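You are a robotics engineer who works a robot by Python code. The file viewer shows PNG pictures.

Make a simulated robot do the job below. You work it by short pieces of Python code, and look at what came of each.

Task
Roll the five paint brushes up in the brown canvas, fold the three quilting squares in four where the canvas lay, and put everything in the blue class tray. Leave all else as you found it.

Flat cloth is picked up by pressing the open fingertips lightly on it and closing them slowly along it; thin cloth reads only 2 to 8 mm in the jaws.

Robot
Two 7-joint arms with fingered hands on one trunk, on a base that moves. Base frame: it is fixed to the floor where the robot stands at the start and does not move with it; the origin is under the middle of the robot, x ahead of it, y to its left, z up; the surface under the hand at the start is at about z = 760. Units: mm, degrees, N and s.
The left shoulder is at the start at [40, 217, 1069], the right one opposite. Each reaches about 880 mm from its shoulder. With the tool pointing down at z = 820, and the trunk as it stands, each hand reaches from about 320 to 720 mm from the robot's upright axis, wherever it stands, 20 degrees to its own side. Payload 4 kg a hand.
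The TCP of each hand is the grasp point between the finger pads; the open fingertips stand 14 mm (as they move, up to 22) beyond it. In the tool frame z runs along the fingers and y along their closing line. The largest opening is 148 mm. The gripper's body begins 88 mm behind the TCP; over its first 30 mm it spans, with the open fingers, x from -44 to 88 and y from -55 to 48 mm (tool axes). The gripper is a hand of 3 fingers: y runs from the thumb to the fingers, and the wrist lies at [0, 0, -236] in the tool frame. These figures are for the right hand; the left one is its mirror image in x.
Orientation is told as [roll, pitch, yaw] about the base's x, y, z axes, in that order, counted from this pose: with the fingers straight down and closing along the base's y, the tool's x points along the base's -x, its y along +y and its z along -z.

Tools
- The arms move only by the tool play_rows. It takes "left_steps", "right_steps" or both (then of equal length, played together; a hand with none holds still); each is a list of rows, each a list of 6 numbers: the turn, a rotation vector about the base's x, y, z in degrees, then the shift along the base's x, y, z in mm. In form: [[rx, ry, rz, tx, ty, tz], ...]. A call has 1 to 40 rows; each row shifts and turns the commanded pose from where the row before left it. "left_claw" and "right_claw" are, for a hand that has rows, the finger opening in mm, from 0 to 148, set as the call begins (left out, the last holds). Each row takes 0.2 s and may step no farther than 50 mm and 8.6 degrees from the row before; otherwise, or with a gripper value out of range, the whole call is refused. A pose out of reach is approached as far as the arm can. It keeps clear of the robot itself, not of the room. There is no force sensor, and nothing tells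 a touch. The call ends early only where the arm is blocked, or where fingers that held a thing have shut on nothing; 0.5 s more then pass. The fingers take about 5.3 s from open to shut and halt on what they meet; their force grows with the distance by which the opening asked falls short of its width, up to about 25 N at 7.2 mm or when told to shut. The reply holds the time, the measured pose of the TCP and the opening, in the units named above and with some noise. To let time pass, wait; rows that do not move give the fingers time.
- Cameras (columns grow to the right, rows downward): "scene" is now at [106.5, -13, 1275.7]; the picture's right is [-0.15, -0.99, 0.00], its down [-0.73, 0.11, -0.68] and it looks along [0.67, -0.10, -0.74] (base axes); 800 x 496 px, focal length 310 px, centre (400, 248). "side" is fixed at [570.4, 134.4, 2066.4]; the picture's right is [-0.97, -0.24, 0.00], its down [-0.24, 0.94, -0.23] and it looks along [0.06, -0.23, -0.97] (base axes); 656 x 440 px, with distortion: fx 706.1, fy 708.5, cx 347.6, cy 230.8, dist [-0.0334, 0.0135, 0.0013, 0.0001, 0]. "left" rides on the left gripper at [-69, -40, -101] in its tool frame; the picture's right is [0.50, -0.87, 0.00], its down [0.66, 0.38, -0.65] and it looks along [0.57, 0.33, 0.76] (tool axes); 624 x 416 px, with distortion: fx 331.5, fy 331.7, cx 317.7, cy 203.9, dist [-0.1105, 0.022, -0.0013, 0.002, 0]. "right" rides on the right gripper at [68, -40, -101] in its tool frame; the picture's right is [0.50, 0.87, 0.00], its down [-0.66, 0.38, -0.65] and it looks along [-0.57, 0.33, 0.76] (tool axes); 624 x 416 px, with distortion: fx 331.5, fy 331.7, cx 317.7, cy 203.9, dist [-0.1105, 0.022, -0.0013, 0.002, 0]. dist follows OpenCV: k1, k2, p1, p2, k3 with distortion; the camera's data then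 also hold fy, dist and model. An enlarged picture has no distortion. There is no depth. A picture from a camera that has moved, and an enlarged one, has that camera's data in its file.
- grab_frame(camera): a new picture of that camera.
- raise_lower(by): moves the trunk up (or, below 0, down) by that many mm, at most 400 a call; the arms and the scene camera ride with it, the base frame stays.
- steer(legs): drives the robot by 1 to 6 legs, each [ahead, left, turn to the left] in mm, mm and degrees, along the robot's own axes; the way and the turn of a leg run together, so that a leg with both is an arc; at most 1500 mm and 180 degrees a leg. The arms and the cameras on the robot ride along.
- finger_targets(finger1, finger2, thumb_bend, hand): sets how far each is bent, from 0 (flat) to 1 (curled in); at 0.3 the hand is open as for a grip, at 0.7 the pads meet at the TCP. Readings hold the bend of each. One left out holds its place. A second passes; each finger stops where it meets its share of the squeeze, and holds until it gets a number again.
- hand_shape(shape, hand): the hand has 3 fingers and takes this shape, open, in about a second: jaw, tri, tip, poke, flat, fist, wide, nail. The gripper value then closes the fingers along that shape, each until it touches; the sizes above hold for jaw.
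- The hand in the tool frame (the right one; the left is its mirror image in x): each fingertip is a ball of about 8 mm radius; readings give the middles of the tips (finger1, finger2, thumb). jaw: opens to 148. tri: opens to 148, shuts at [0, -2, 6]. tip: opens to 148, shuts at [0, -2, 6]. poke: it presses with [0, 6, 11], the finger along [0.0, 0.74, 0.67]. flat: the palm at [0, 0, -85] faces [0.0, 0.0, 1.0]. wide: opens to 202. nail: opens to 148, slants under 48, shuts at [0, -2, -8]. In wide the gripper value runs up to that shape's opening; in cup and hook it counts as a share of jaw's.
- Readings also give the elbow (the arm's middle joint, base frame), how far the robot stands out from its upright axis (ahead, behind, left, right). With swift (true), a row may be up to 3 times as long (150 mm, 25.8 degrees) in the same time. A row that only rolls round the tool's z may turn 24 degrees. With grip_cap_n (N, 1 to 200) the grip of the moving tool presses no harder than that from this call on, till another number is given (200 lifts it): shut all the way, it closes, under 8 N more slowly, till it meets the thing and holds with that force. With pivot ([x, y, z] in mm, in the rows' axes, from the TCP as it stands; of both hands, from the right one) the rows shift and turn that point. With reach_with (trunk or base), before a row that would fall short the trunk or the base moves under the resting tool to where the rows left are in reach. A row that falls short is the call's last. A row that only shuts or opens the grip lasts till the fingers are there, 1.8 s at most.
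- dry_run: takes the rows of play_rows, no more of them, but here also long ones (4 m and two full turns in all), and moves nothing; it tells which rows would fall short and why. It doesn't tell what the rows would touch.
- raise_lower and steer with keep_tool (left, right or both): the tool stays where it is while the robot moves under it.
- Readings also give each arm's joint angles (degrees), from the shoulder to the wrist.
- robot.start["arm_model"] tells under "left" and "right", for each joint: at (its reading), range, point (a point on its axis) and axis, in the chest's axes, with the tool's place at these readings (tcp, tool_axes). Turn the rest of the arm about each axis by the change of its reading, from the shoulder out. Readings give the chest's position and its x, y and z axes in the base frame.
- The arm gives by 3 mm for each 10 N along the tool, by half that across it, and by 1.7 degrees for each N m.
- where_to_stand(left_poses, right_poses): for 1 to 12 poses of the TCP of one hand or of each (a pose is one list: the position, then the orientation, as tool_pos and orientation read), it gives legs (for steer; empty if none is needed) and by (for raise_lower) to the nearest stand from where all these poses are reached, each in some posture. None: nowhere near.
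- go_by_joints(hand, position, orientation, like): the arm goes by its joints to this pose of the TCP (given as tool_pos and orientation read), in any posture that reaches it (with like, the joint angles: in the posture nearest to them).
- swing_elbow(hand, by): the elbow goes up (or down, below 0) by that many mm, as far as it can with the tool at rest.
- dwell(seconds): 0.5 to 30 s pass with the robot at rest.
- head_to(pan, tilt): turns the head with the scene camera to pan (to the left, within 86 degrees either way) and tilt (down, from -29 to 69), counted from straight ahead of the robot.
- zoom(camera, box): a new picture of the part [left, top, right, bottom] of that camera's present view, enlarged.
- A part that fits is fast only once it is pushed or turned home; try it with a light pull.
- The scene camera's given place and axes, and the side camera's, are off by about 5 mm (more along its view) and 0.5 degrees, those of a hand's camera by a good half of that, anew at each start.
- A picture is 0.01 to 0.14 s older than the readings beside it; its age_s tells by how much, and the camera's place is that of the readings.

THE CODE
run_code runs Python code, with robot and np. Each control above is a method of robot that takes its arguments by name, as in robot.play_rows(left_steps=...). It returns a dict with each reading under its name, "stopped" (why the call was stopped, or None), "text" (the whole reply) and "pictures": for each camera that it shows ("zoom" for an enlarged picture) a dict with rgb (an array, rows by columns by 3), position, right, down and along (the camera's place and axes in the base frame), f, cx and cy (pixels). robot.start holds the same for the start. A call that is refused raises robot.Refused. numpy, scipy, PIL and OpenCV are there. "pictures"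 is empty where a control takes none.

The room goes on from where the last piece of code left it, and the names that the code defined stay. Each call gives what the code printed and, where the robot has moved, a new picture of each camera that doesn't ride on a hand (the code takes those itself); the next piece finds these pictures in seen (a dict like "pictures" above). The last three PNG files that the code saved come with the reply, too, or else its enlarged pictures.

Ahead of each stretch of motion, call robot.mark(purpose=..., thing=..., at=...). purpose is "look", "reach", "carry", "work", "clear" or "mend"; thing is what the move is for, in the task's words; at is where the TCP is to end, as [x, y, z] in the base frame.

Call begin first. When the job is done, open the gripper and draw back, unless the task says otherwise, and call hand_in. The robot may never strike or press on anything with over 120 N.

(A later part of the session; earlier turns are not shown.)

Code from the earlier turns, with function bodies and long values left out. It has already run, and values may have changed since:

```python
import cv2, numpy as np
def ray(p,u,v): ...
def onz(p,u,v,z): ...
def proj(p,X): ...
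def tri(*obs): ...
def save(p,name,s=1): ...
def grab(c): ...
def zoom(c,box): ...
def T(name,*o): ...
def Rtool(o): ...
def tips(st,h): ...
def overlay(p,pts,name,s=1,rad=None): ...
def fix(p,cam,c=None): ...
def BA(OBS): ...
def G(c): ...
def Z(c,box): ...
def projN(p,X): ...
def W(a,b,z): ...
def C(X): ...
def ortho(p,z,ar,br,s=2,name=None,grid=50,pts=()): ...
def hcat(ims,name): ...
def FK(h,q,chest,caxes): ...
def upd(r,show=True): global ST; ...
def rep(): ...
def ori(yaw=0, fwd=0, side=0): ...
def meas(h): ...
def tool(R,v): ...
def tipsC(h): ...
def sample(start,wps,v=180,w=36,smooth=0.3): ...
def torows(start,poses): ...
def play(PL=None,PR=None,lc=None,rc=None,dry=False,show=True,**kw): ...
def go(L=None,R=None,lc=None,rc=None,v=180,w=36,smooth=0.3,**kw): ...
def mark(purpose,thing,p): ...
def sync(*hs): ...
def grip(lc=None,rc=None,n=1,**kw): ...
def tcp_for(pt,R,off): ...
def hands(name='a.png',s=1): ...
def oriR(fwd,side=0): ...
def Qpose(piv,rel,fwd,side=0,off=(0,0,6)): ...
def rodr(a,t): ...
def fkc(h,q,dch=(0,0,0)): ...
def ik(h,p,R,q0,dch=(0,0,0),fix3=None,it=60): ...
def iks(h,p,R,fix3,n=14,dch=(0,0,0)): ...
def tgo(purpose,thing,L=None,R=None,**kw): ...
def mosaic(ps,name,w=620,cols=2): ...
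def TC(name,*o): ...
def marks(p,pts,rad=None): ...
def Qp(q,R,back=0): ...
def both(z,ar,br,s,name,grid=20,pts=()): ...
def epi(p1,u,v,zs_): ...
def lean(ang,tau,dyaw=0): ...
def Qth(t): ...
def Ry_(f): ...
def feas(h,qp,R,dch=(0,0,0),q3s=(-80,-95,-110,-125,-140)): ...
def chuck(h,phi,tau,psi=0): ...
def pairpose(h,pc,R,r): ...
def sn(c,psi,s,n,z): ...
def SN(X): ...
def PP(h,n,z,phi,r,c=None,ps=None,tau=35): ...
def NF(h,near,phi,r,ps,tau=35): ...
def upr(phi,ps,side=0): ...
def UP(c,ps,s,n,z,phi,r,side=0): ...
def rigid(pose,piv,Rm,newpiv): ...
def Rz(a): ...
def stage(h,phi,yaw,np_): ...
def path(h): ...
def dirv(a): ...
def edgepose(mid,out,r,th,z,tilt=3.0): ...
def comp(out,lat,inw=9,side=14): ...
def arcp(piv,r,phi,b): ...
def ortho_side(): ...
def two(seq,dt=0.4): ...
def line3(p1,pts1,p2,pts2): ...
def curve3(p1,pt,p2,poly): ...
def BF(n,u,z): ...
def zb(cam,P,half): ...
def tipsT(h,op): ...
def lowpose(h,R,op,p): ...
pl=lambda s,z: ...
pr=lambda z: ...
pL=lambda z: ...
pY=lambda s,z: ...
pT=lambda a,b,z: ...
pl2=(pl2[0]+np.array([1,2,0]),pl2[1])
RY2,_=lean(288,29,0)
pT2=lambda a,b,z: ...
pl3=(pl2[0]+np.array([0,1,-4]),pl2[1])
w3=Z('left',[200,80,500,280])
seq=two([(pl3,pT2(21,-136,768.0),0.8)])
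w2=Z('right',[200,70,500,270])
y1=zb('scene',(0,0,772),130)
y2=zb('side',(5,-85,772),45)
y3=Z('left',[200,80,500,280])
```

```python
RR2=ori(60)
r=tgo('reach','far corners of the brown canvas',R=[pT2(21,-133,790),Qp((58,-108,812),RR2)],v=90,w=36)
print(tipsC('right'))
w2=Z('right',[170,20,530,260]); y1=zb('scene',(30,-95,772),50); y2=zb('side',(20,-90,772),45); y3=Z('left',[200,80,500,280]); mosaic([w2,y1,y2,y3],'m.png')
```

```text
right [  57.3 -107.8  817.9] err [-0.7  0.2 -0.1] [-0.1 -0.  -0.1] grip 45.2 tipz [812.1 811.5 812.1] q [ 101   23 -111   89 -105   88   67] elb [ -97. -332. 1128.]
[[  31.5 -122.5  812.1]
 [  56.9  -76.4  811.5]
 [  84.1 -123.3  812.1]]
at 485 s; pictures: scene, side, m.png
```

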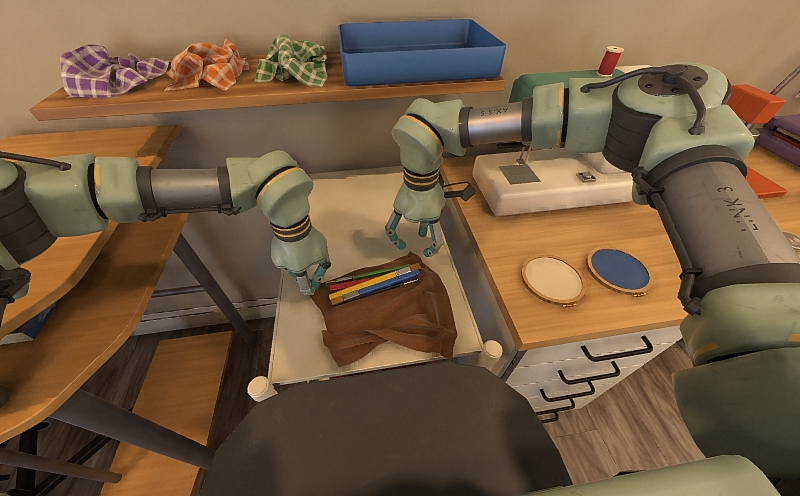

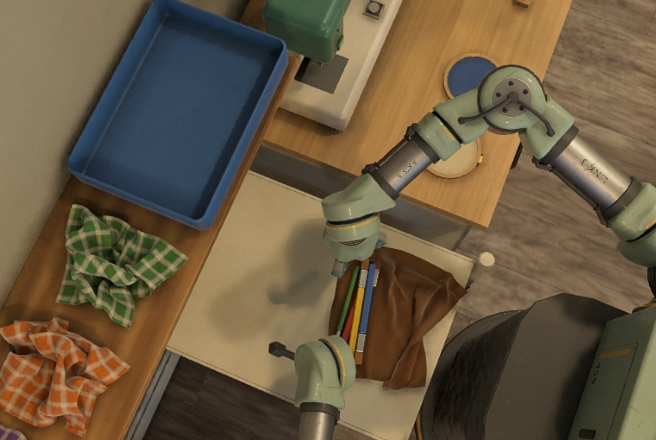

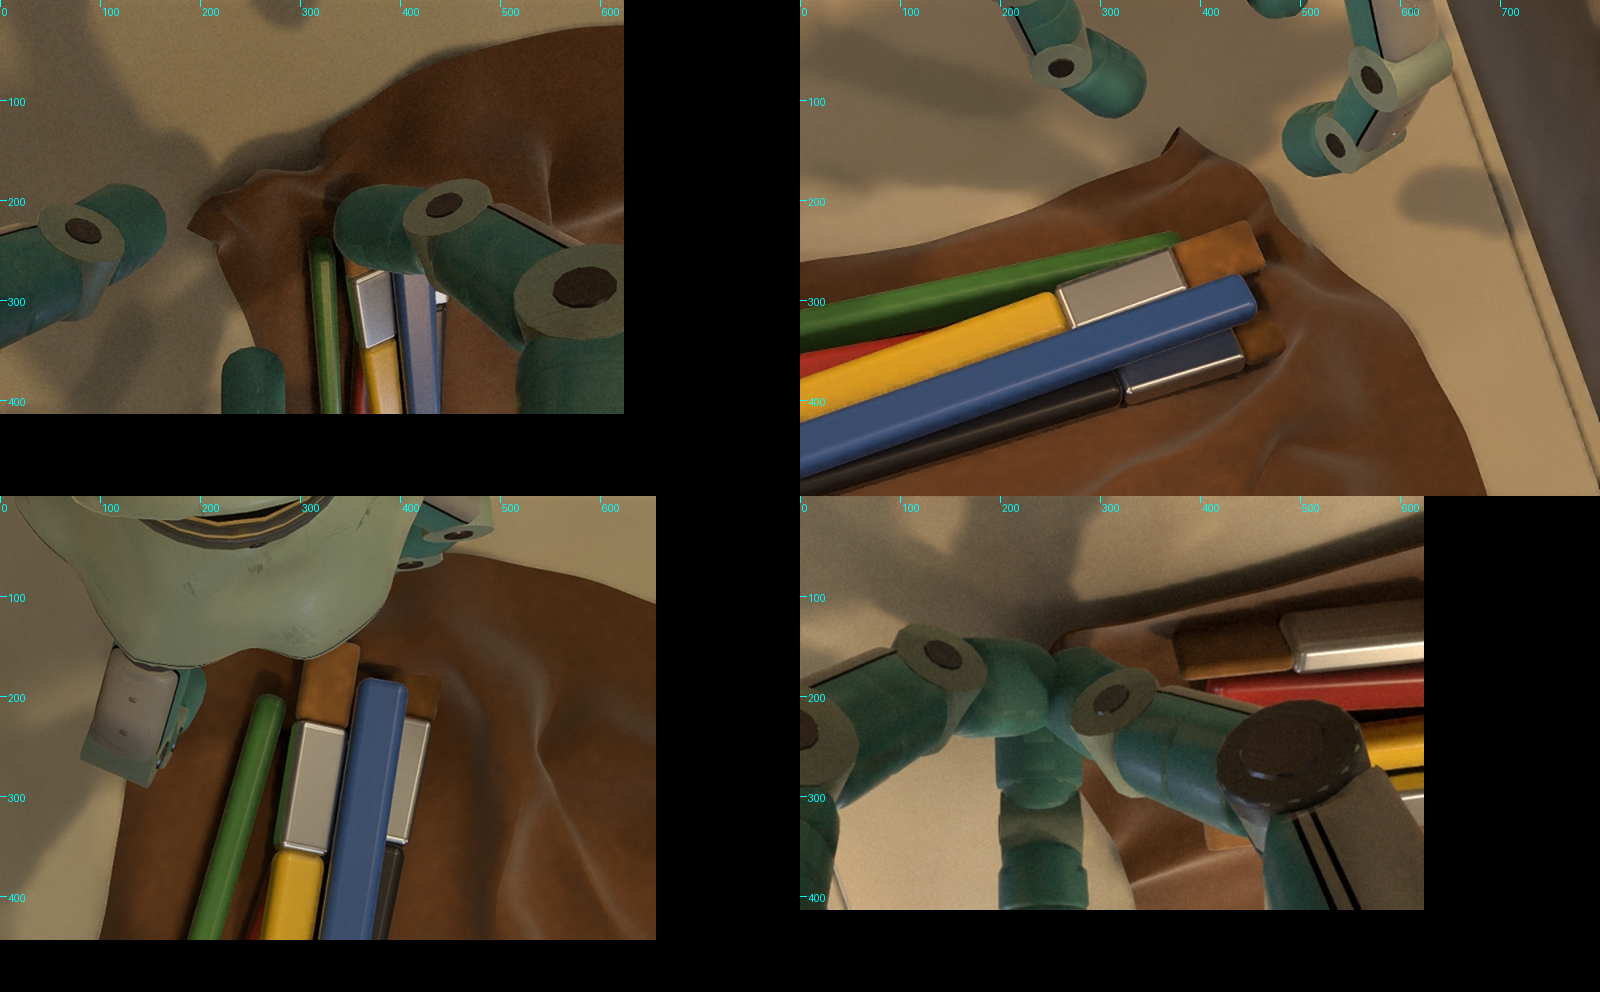

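```python
Pk=C(onz(y1,465,345,768)); print(Pk)
a1=zb('scene',Pk,16); a2=zb('side',Pk,14); mosaic([a1,a2],'m.png')
for nm,uv,z in [('corner',(379,127),767),('e1',(440,163),764),('e2',(470,195),768),('e3',(480,225),766),('e4',(520,258),762),('e5',(600,310),762),('f1',(350,160),764),('f2',(250,198),763),('f3',(150,227),763),('green',(375,238),777),('yel',(447,223),776),('yel2',(464,265),772),('blue',(452,295),777)]:
    print(nm,C(onz(y1,*uv,z)))
TC('corner',(y1,379,127),(w2,187,227))
```

```text
[   1.1 -106.7  768. ]
corner [ 79.7 -97.8 767. ]
e1 [  66.7 -112.7  764. ]
e2 [  50.8 -117.8  768. ]
e3 [  41.6 -118.8  766. ]
e4 [  32.  -128.1  762. ]
e5 [  11.7 -145.2  762. ]
f1 [ 71.4 -88.3 764. ]
f2 [ 62.6 -59.2 763. ]
f3 [ 56.4 -31.1 763. ]
green [ 32.3 -88.4 777. ]
yel [  35.4 -108.2  776. ]
yel2 [  23.9 -110.7  772. ]
blue [  10.7 -104.8  777. ]
corner [ 79.5 -97.3 768. ] [0.7, 0.7]
at 485 s; pictures: m.png
```

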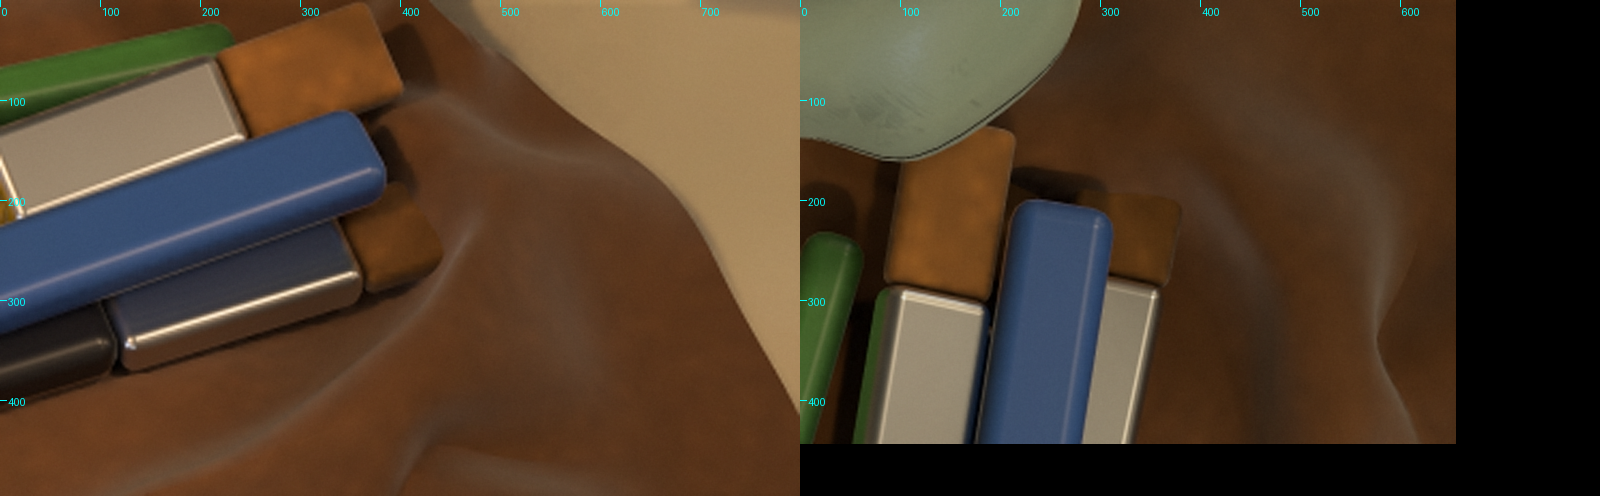

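```python
pR=lambda z,db=0,da=0: edgepose((49.5+0.6+da,-89+db),-8,28,-8,z,2.0)
r=tgo('reach','far corners of the brown canvas',R=[pR(785),(*pR(772),50),(*pR(767.4),20)],rc=40,v=80,smooth=0.15)
print(tipsC('right'))
w1=Z('right',[200,80,500,280])
r=go(R=[(*pR(767.4,8,-2),10),(*pR(767.8,14,-4),10),('wait',0.4)],rc=0,smooth=0.1,grip_cap_n=200)
print(tipsC('right'))
w2=Z('right',[200,80,500,280]); y1=zb('scene',(0,0,772),130); y3=Z('left',[200,80,500,280]); mosaic([w1,w2,y1,y3],'m.png')
```

```text
right [ 63.2 -90.4 775.8] err [-0.5  0.5  1.9] [ 0.1 -0.3 -0.2] grip 39.5 tipz [769.1 769.4 770.5] q [  98   20 -113   88 -108   82   51] elb [ -89. -316. 1105.]
[[  46.1 -112.3  769.1]
 [  53.2  -64.9  769.4]
 [  90.8  -94.3  770.5]]
right [ 60.2 -75.6 776.4] err [0.4 1.3 2.1] [ 0.1 -0.4 -0.2] grip 0.0 tipz [770.1 768.9 768.6] q [  97   19 -112   88 -108   82   52] elb [ -85. -305. 1105.]
[[ 52.7 -84.3 770.1]
 [ 57.1 -70.8 768.9]
 [ 64.  -76.1 768.6]]
at 489 s; pictures: scene, side, m.png
```

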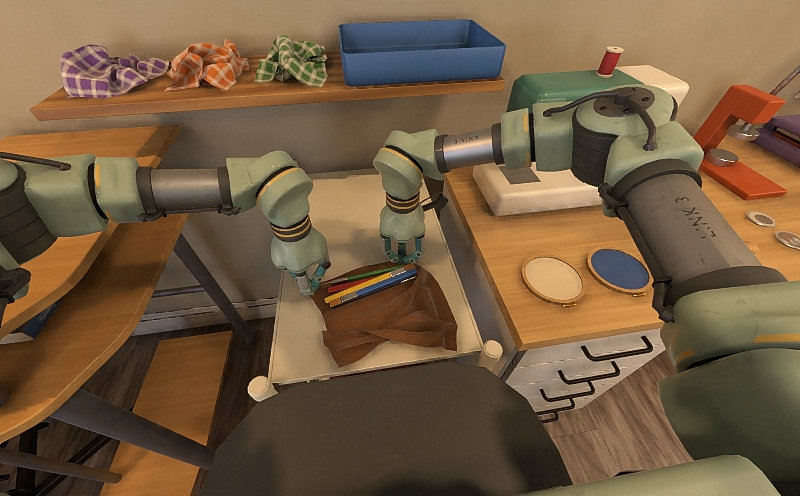

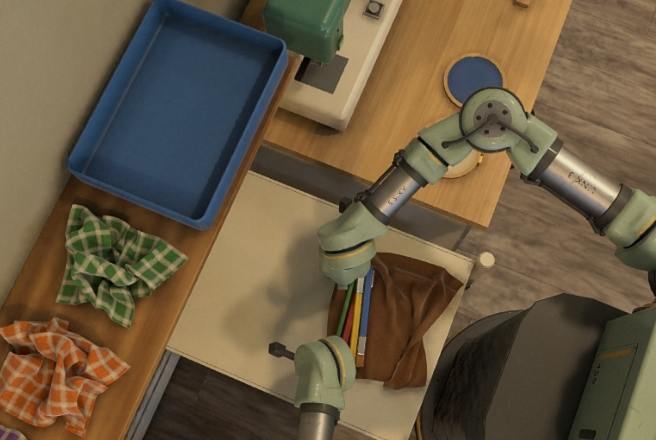

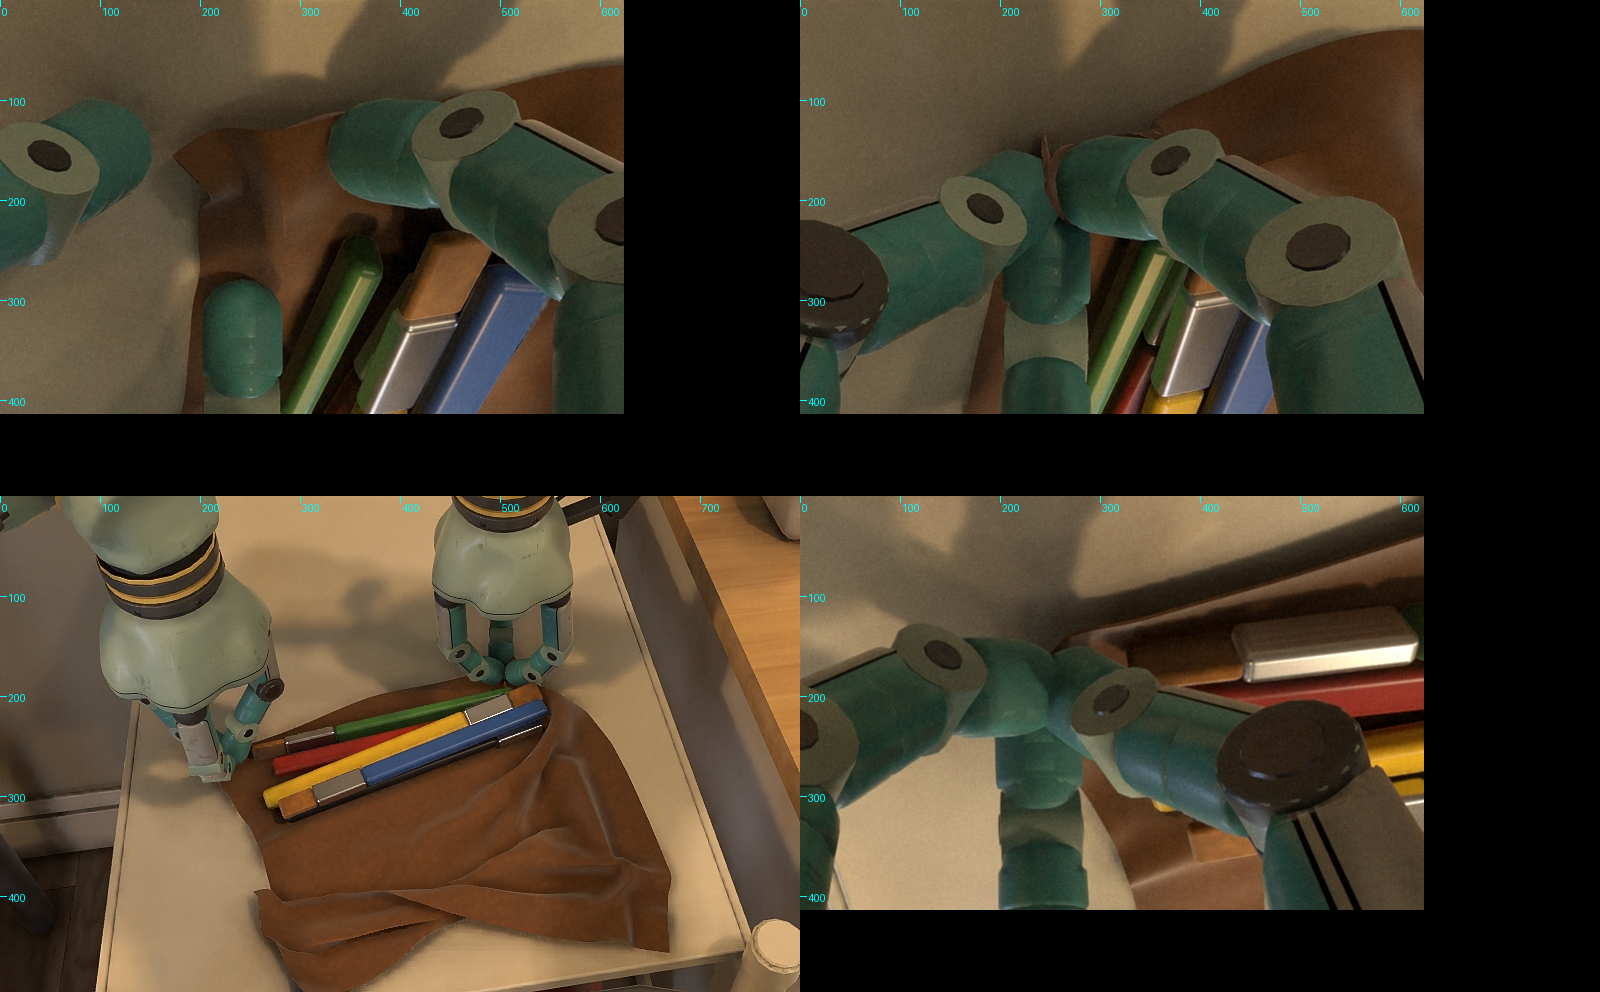

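```python
RL3=ori(17); RR3=ori(69)
S=lambda a,zl,zr,bl=104,br=-96,da=0: (Qp((a+1,bl+1.5,zl+1),RL3),Qp((a+da,br-0.5,zr),RR3))
seq=two([((Qp((20,113,781),ori(28)),Qp((63,-80,780),ori(80)),0.5)),(*S(100,786,792,da=2),1.4),(*S(104,800,806,da=2),0.6)])
r=tgo('work','brown canvas',**seq)
w1=G('left'); w2=G('right'); y1=zb('scene',(20,0,772),130); y2=zb('side',(20,0,772),130); mosaic([w1,w2,y1,y2],'m.png')
```

```text
left [105.1 103.8 805.9] err [ 0.1 -1.7 -1.1] [-0.2  0.3 -0.1] grip 0.0 tipz [802.4 798.7 799.9] q [  96   18 -107   74 -107   92  -47] elb [ -86.  305. 1102.]
right [105.6 -95.7 811.8] err [-0.4  0.8 -0.2] [ 0.1 -0.1 -0.2] grip 0.0 tipz [805.8 804.4 804.2] q [  99   17 -111   74 -102   89   49] elb [ -85. -296. 1117.]
at 492 s; pictures: scene, side, m.png
```

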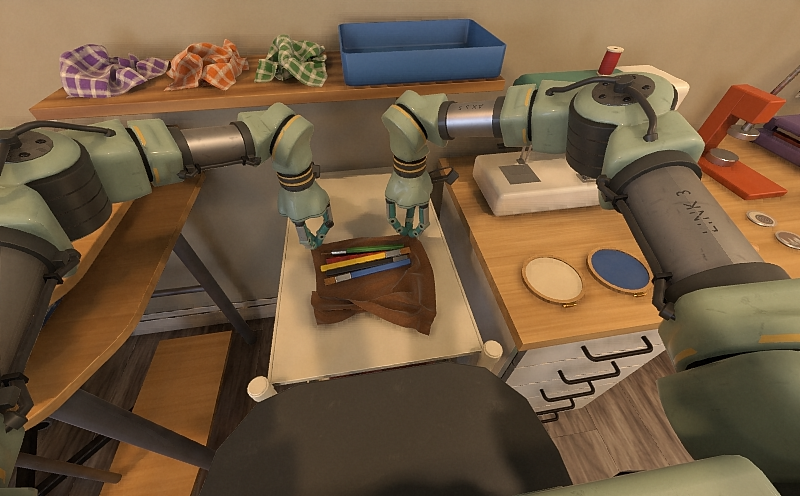

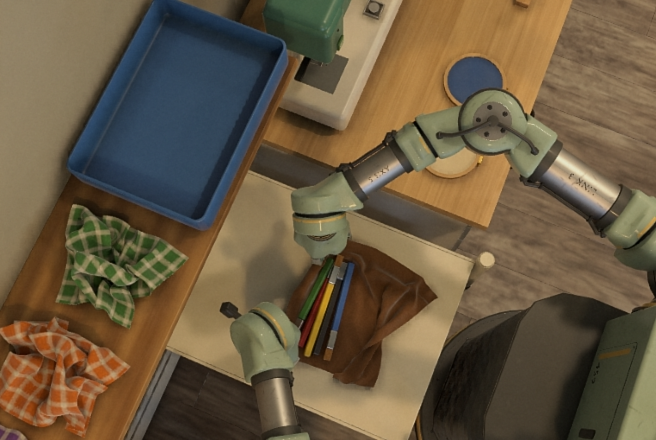

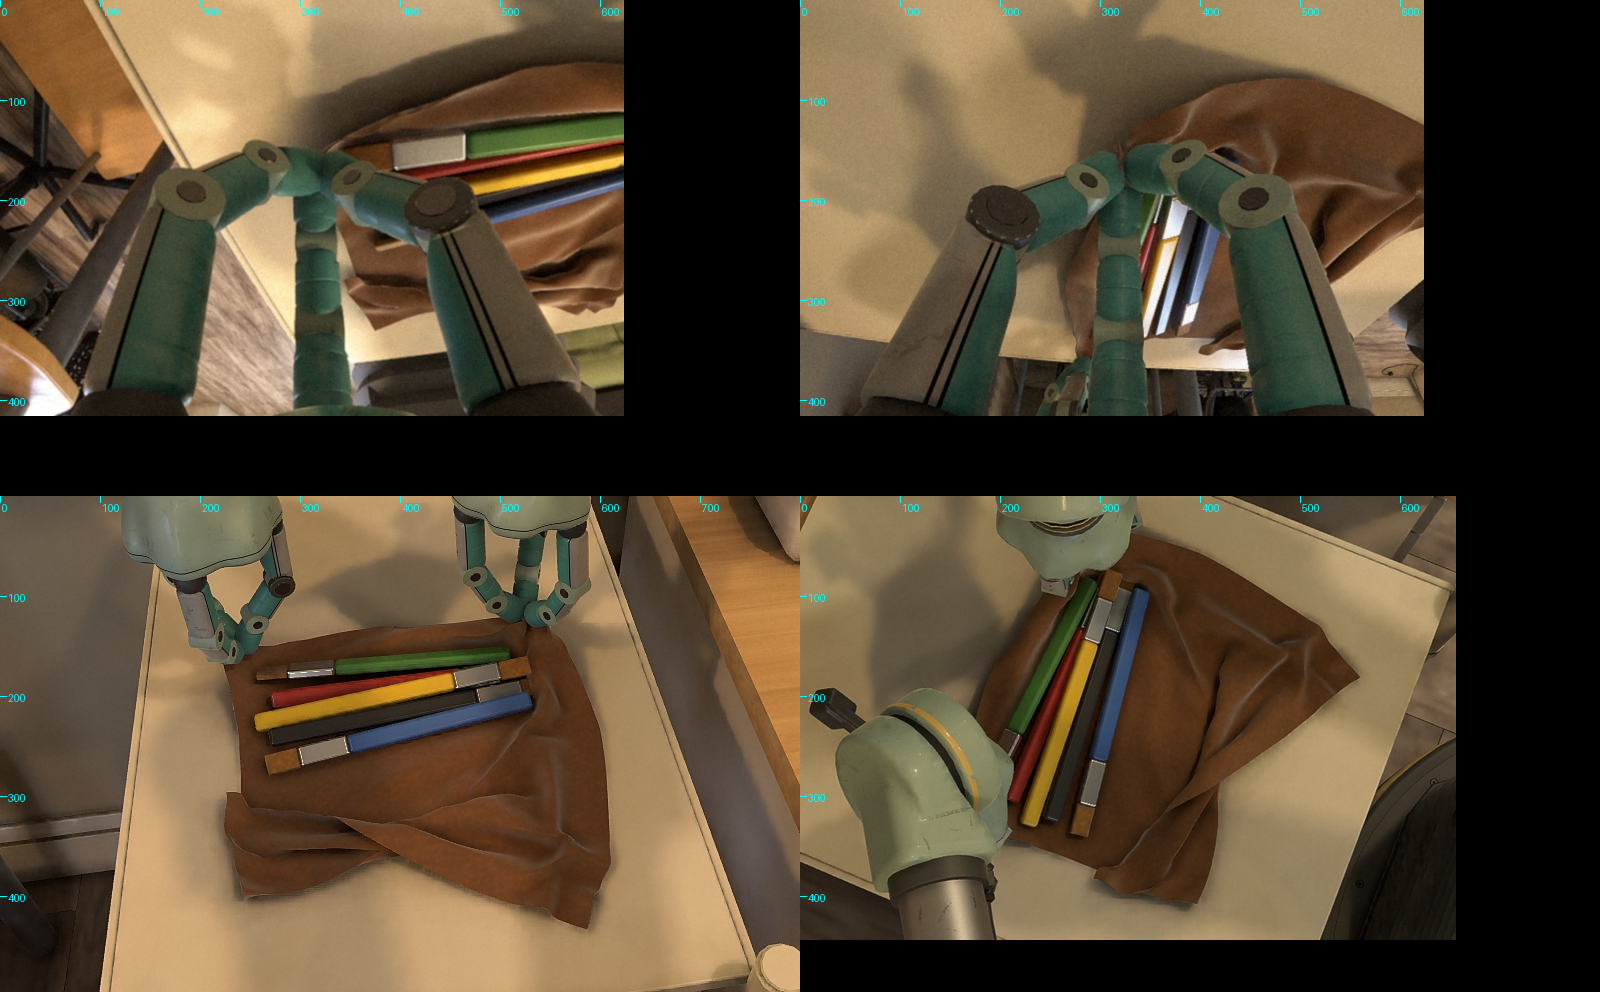

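```python
seq=two([(*S(96,820,820,da=4),0.6),(*S(82,834,832,da=8),0.6)])
r=tgo('work','brown canvas',**seq)
w1=G('left'); w2=G('right'); y1=zb('scene',(40,0,782),110); y2=zb('side',(40,0,772),110); mosaic([w1,w2,y1,y2],'m.png')
```

```text
left [ 83.  103.8 839.5] err [-0.  -1.7 -1.5] [-0.3  0.2 -0.1] grip 0.0 tipz [836.  832.3 833.5] q [ 100   21 -106   81 -107   94  -44] elb [ -92.  321. 1125.]
right [ 89.1 -95.4 838.1] err [-0.9  1.1  0.1] [ 0.  -0.2 -0.2] grip 0.0 tipz [832.1 830.7 830.5] q [ 102   19 -111   80 -102   90   51] elb [ -91. -307. 1137.]
at 495 s; pictures: scene, side, m.png
```

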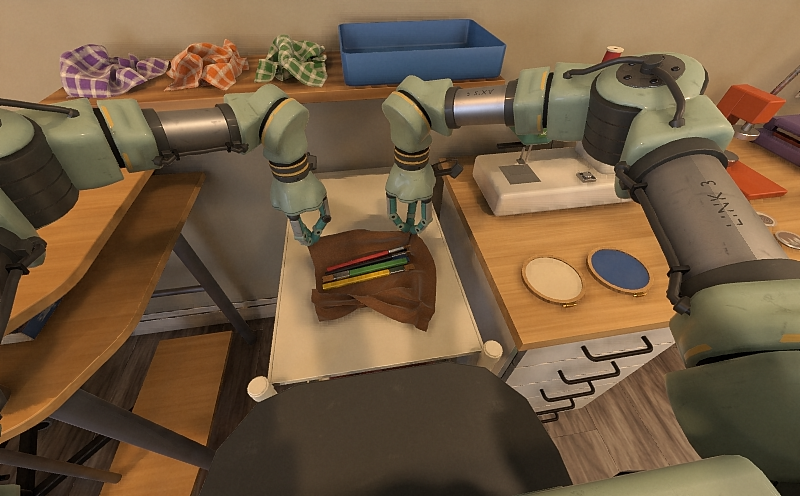

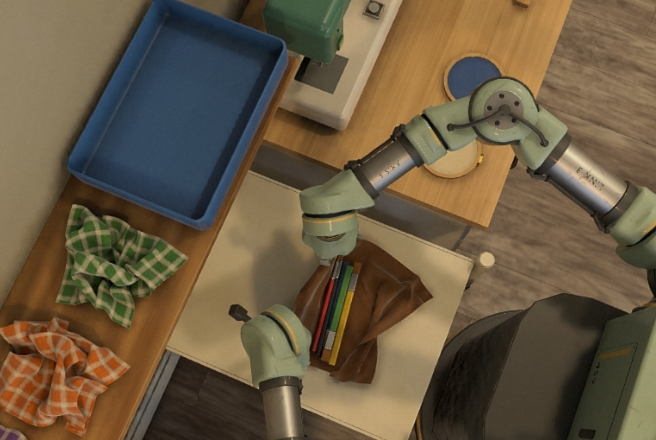

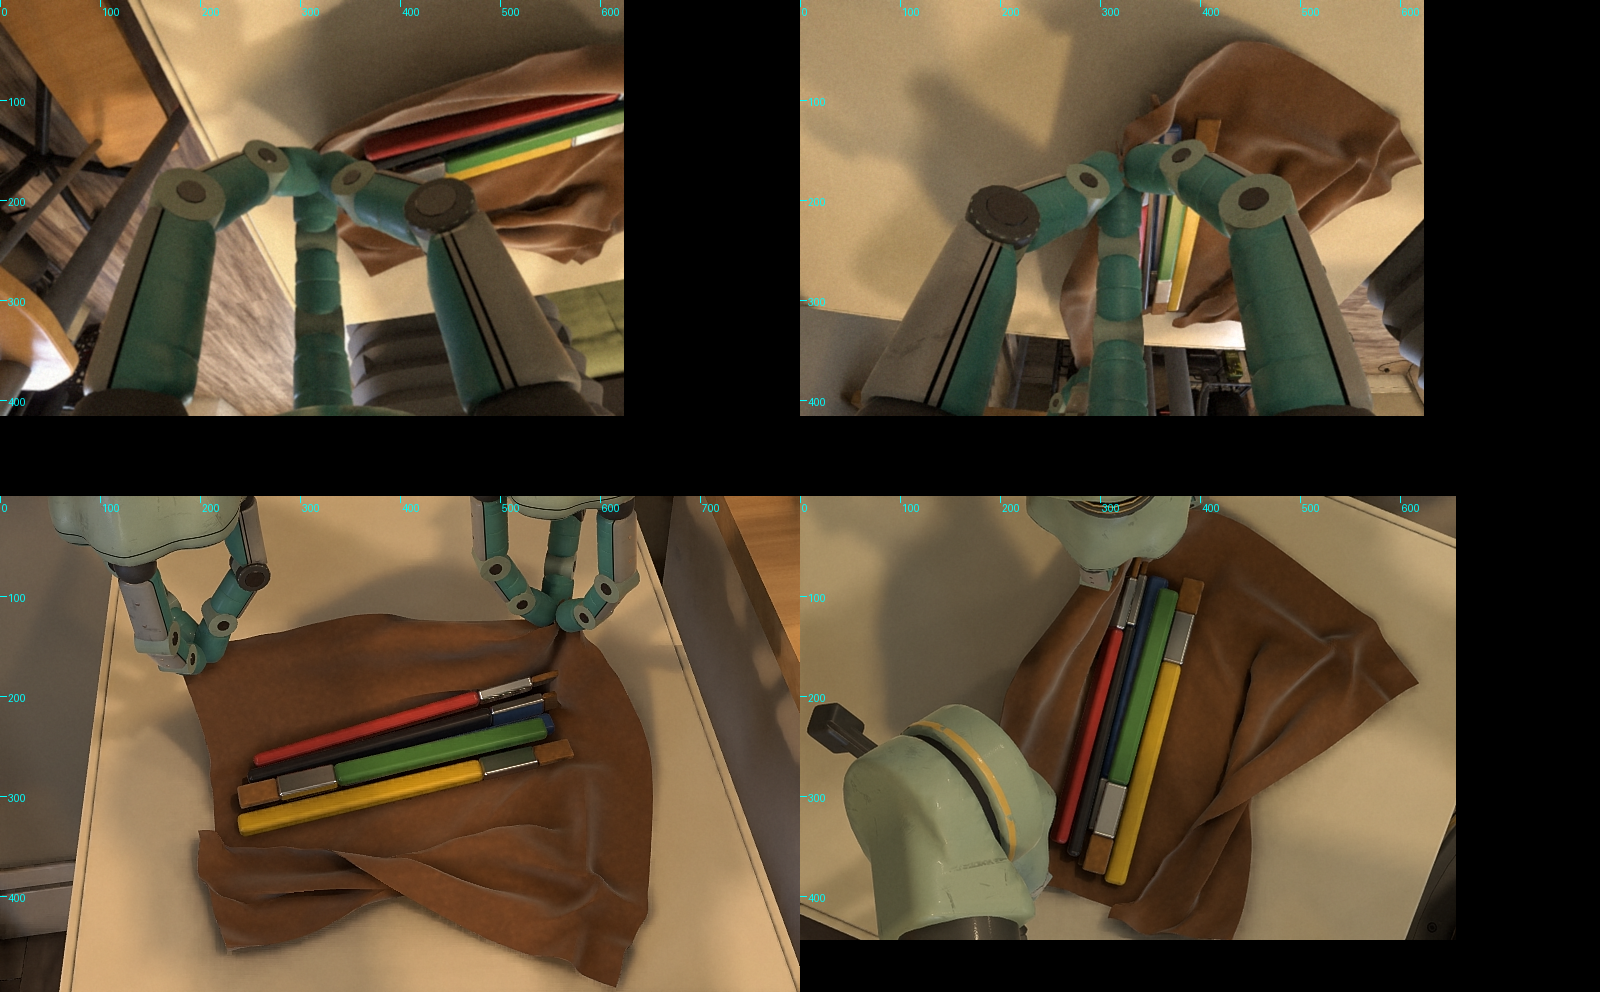

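```python
w2=Z('right',[270,60,480,200]); y1=zb('scene',(65,-85,790),40); y2=zb('side',(60,-85,785),36); y3=zb('scene',(10,75,775),40); mosaic([w2,y1,y2,y3],'m.png')
```

```text
at 495 s; pictures: m.png
```

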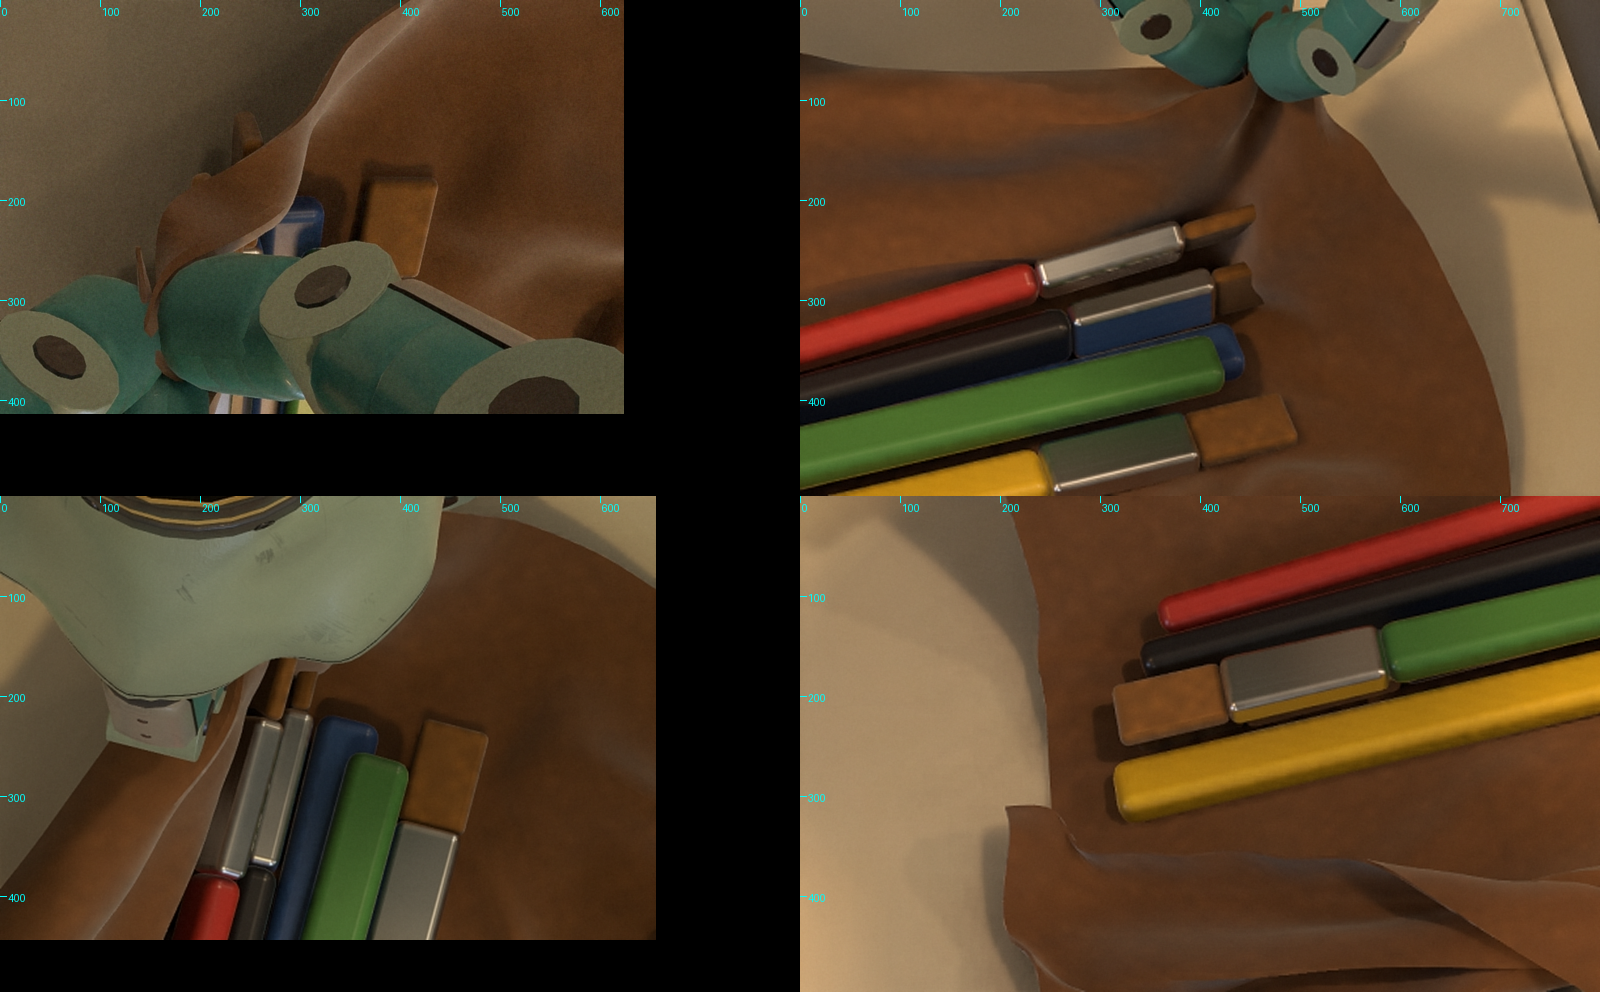

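```python
seq=two([(*S(80,832,838,bl=102,br=-114,da=4),0.8)])
r=tgo('work','brown canvas',**seq)
w1=G('left'); w2=Z('right',[240,40,540,240]); y1=zb('scene',(40,0,782),110); y2=zb('scene',(65,-85,790),40); mosaic([w1,w2,y1,y2],'m.png')
```

```text
left [ 81.5 102.  838.3] err [ 0.5 -1.5 -0.7] [-0.3  0.2 -0.1] grip 0.0 tipz [834.8 831.1 832.3] q [ 100   21 -106   82 -107   94  -43] elb [ -92.  321. 1125.]
right [  83.2 -113.8  844.3] err [-0.8  0.7  0.3] [ 0.  -0.2 -0.2] grip 0.0 tipz [838.3 836.9 836.7] q [ 104   22 -111   83 -102   91   51] elb [ -97. -325. 1142.]
at 497 s; pictures: scene, side, m.png
```

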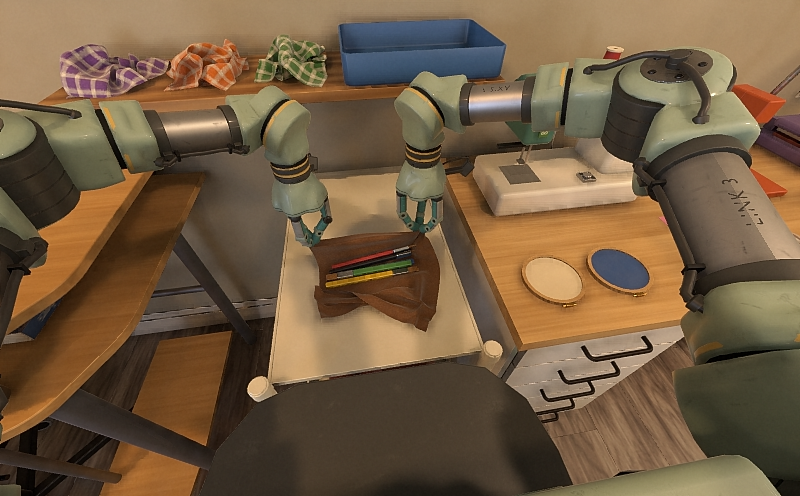

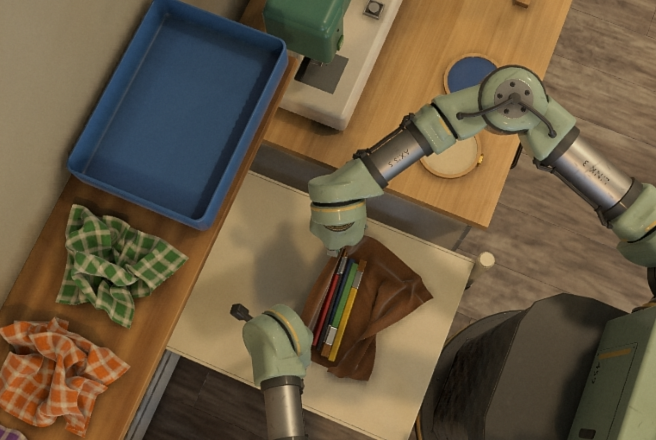

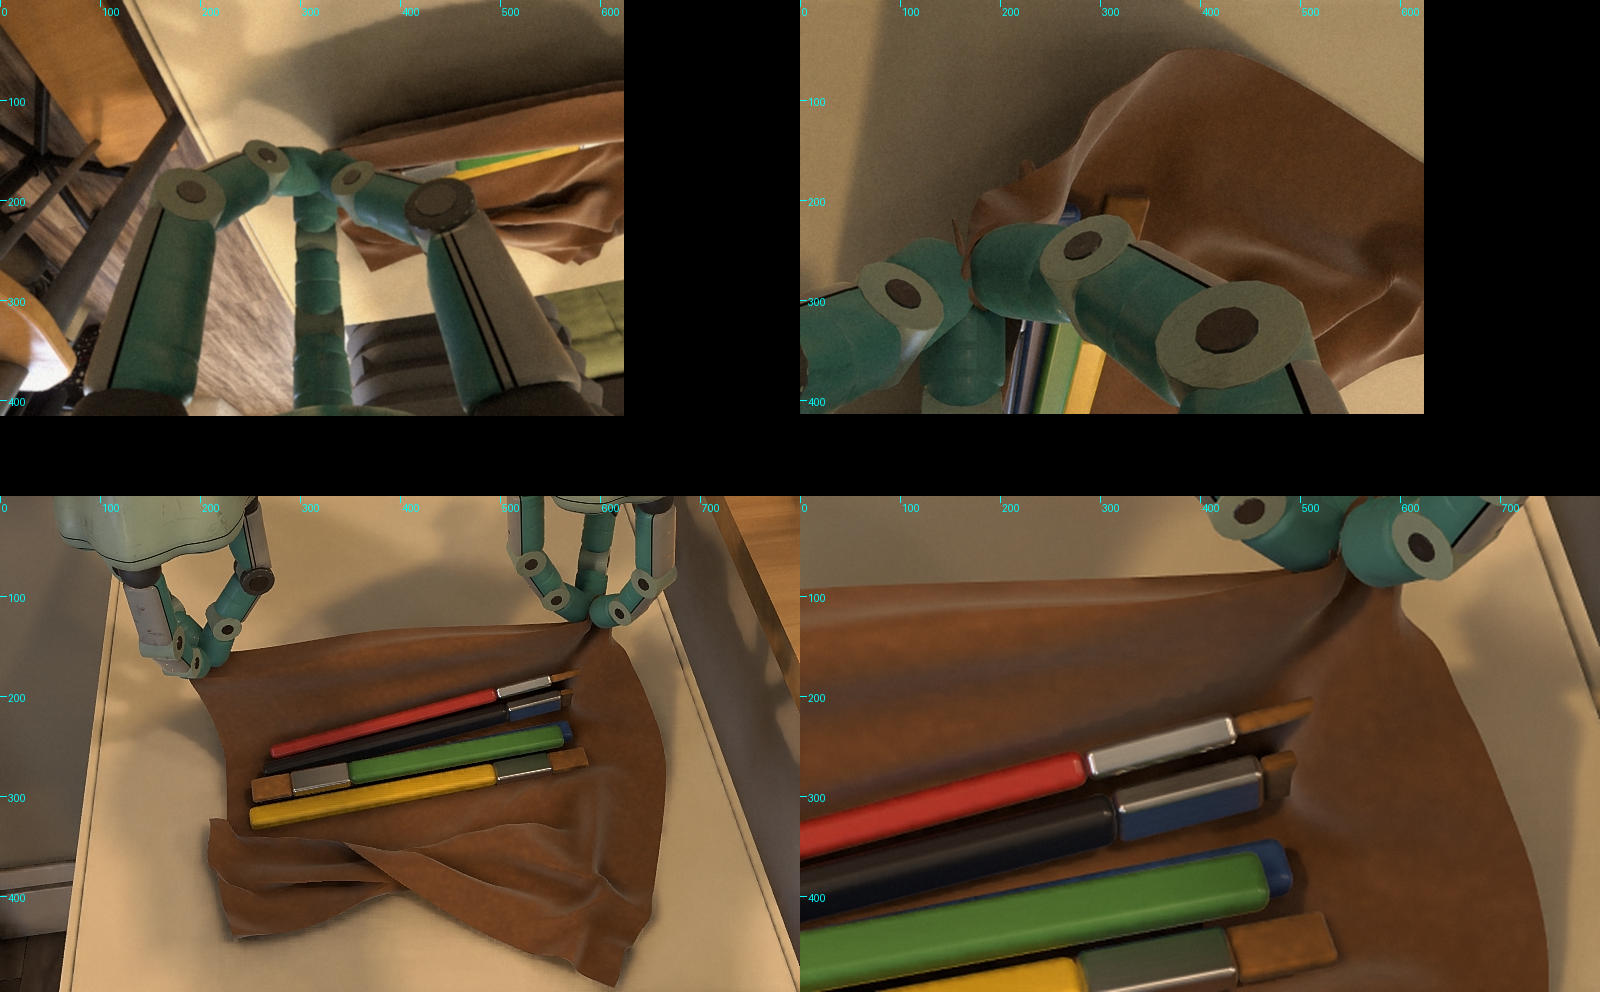

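```python
y1=zb('scene',(30,0,780),100); y2=zb('side',(30,0,775),90); mosaic([y1,y2],'m.png')
```

```text
at 497 s; pictures: m.png
```

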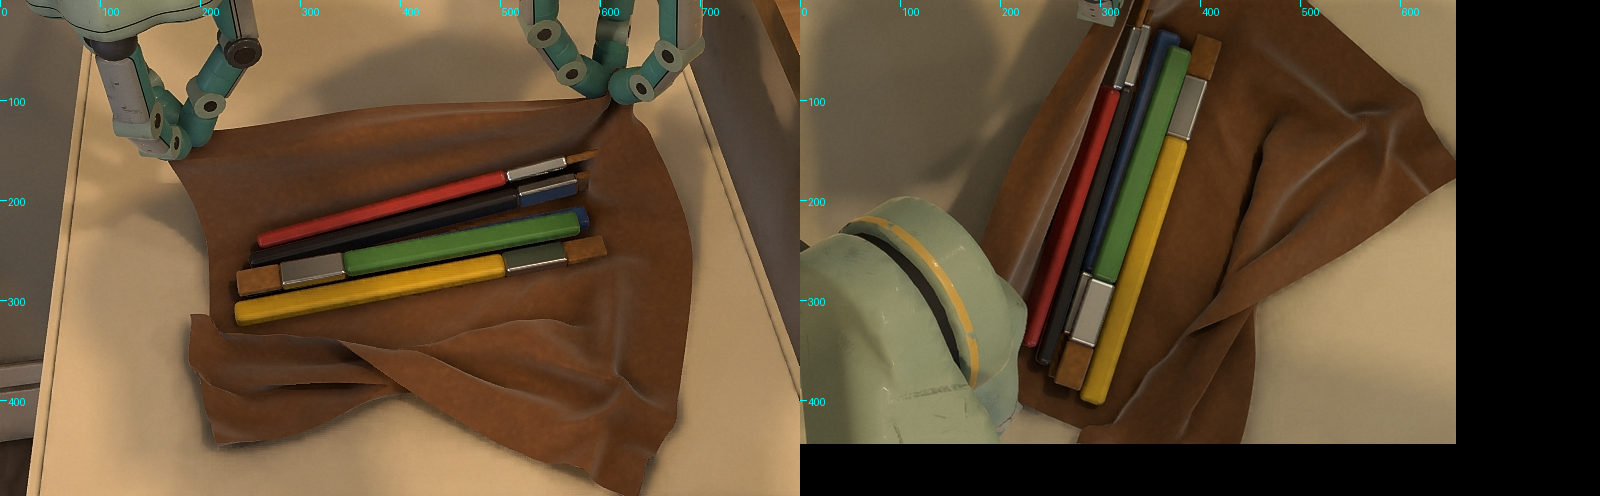

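```python
TC('red L',(y1,259,240),(y2,230,345)); TC('red ferr',(y1,508,175),(y2,316,88)); TC('red ferr R',(y1,565,160),(y2,334,28))
TC('blk L',(y1,253,259),(y2,244,361)); TC('blk ferr',(y1,519,194),(y2,329,89))
TC('grn L',(y1,238,280),(y2,265,387)); TC('grn R',(y1,578,220),(y2,381,50))
TC('yel L',(y1,237,311),(y2,291,402)); TC('yel R',(y1,604,245),(y2,411,37))
TC('blue R',(y1,587,215),(y2,370,32))
TC('tail corner L',(y1,191,314),(y2,278,430))
for uv in [(217,443),(340,340),(408,392),(640,495),(677,418),(692,260),(208,260)]: print(uv,C(onz(y1,*uv,765)))
```

```text
red L [ 51.6  74.2 775.1] [0.5, 0.5]
red ferr [ 61.7 -58.7 793.3] [0.5, 0.5]
red ferr R [ 65.1 -89.7 796.4] [0.4, 0.4]
blk L [ 42.5  78.1 771.2] [0.8, 0.8]
blk ferr [ 56.4 -63.1 783.2] [1.1, 1.1]
grn L [ 27.8  85.6 773.6] [1.1, 1.1]
grn R [ 40.4 -92.7 775.6] [0.7, 0.7]
yel L [ 13.3  86.9 766.9] [1.1, 1.1]
yel R [  29.4 -105.9  765.9] [0.2, 0.2]
blue R [ 49.7 -99.9 767.7] [0.1, 0.1]
tail corner L [ 12.4 105.5 771.7] [2.4, 2.4]
(217, 443) [-60.   94.5 765. ]
(340, 340) [-10.3  35.4 765. ]
(408, 392) [-45.4   4.2 765. ]
(640, 495) [-114.7  -95.1  765. ]
(677, 418) [ -78.3 -120.6  765. ]
(692, 260) [  13.4 -149.7  765. ]
(208, 260) [ 50.6 101.8 765. ]
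at 497 s; pictures: none, as the robot has not moved
```

```python
PL=lambda a,b,z,R=RL3: Qp((a,b+1.5,z+1),R); PR=lambda a,b,z,R=RR3: Qp((a+0.5,b-0.5,z),R)
seq=two([(PL(55,105,832),PR(58,-110,836),0.45),(PL(33,108,816),PR(36,-106,819),0.45),(PL(25,109,792),PR(25,-104,797),0.45),(PL(23,109,773),PR(17,-104,785),0.45),(PL(2,108,771.5),PR(7,-105,777),0.7)])
r=tgo('work','brown canvas',**seq,smooth=0.2)
w1=G('left'); w2=G('right'); y1=zb('scene',(10,0,775),110); y2=zb('side',(10,0,772),100); mosaic([w1,w2,y1,y2],'m.png')
```

```text
left [  2.4 108.2 778.1] err [ 0.4 -1.3 -0.4] [-0.2  0.1 -0.1] grip 0.0 tipz [774.7 770.9 772.1] q [  95   27 -107  102 -115   88  -24] elb [-102.  359. 1091.]
right [   6.7 -105.1  783.8] err [-0.8  0.4  0.8] [ 0.  -0.2 -0.1] grip 0.0 tipz [777.8 776.4 776.2] q [  99   26 -113  102 -110   83   71] elb [-101. -349. 1114.]
at 501 s; pictures: scene, side, m.png
```

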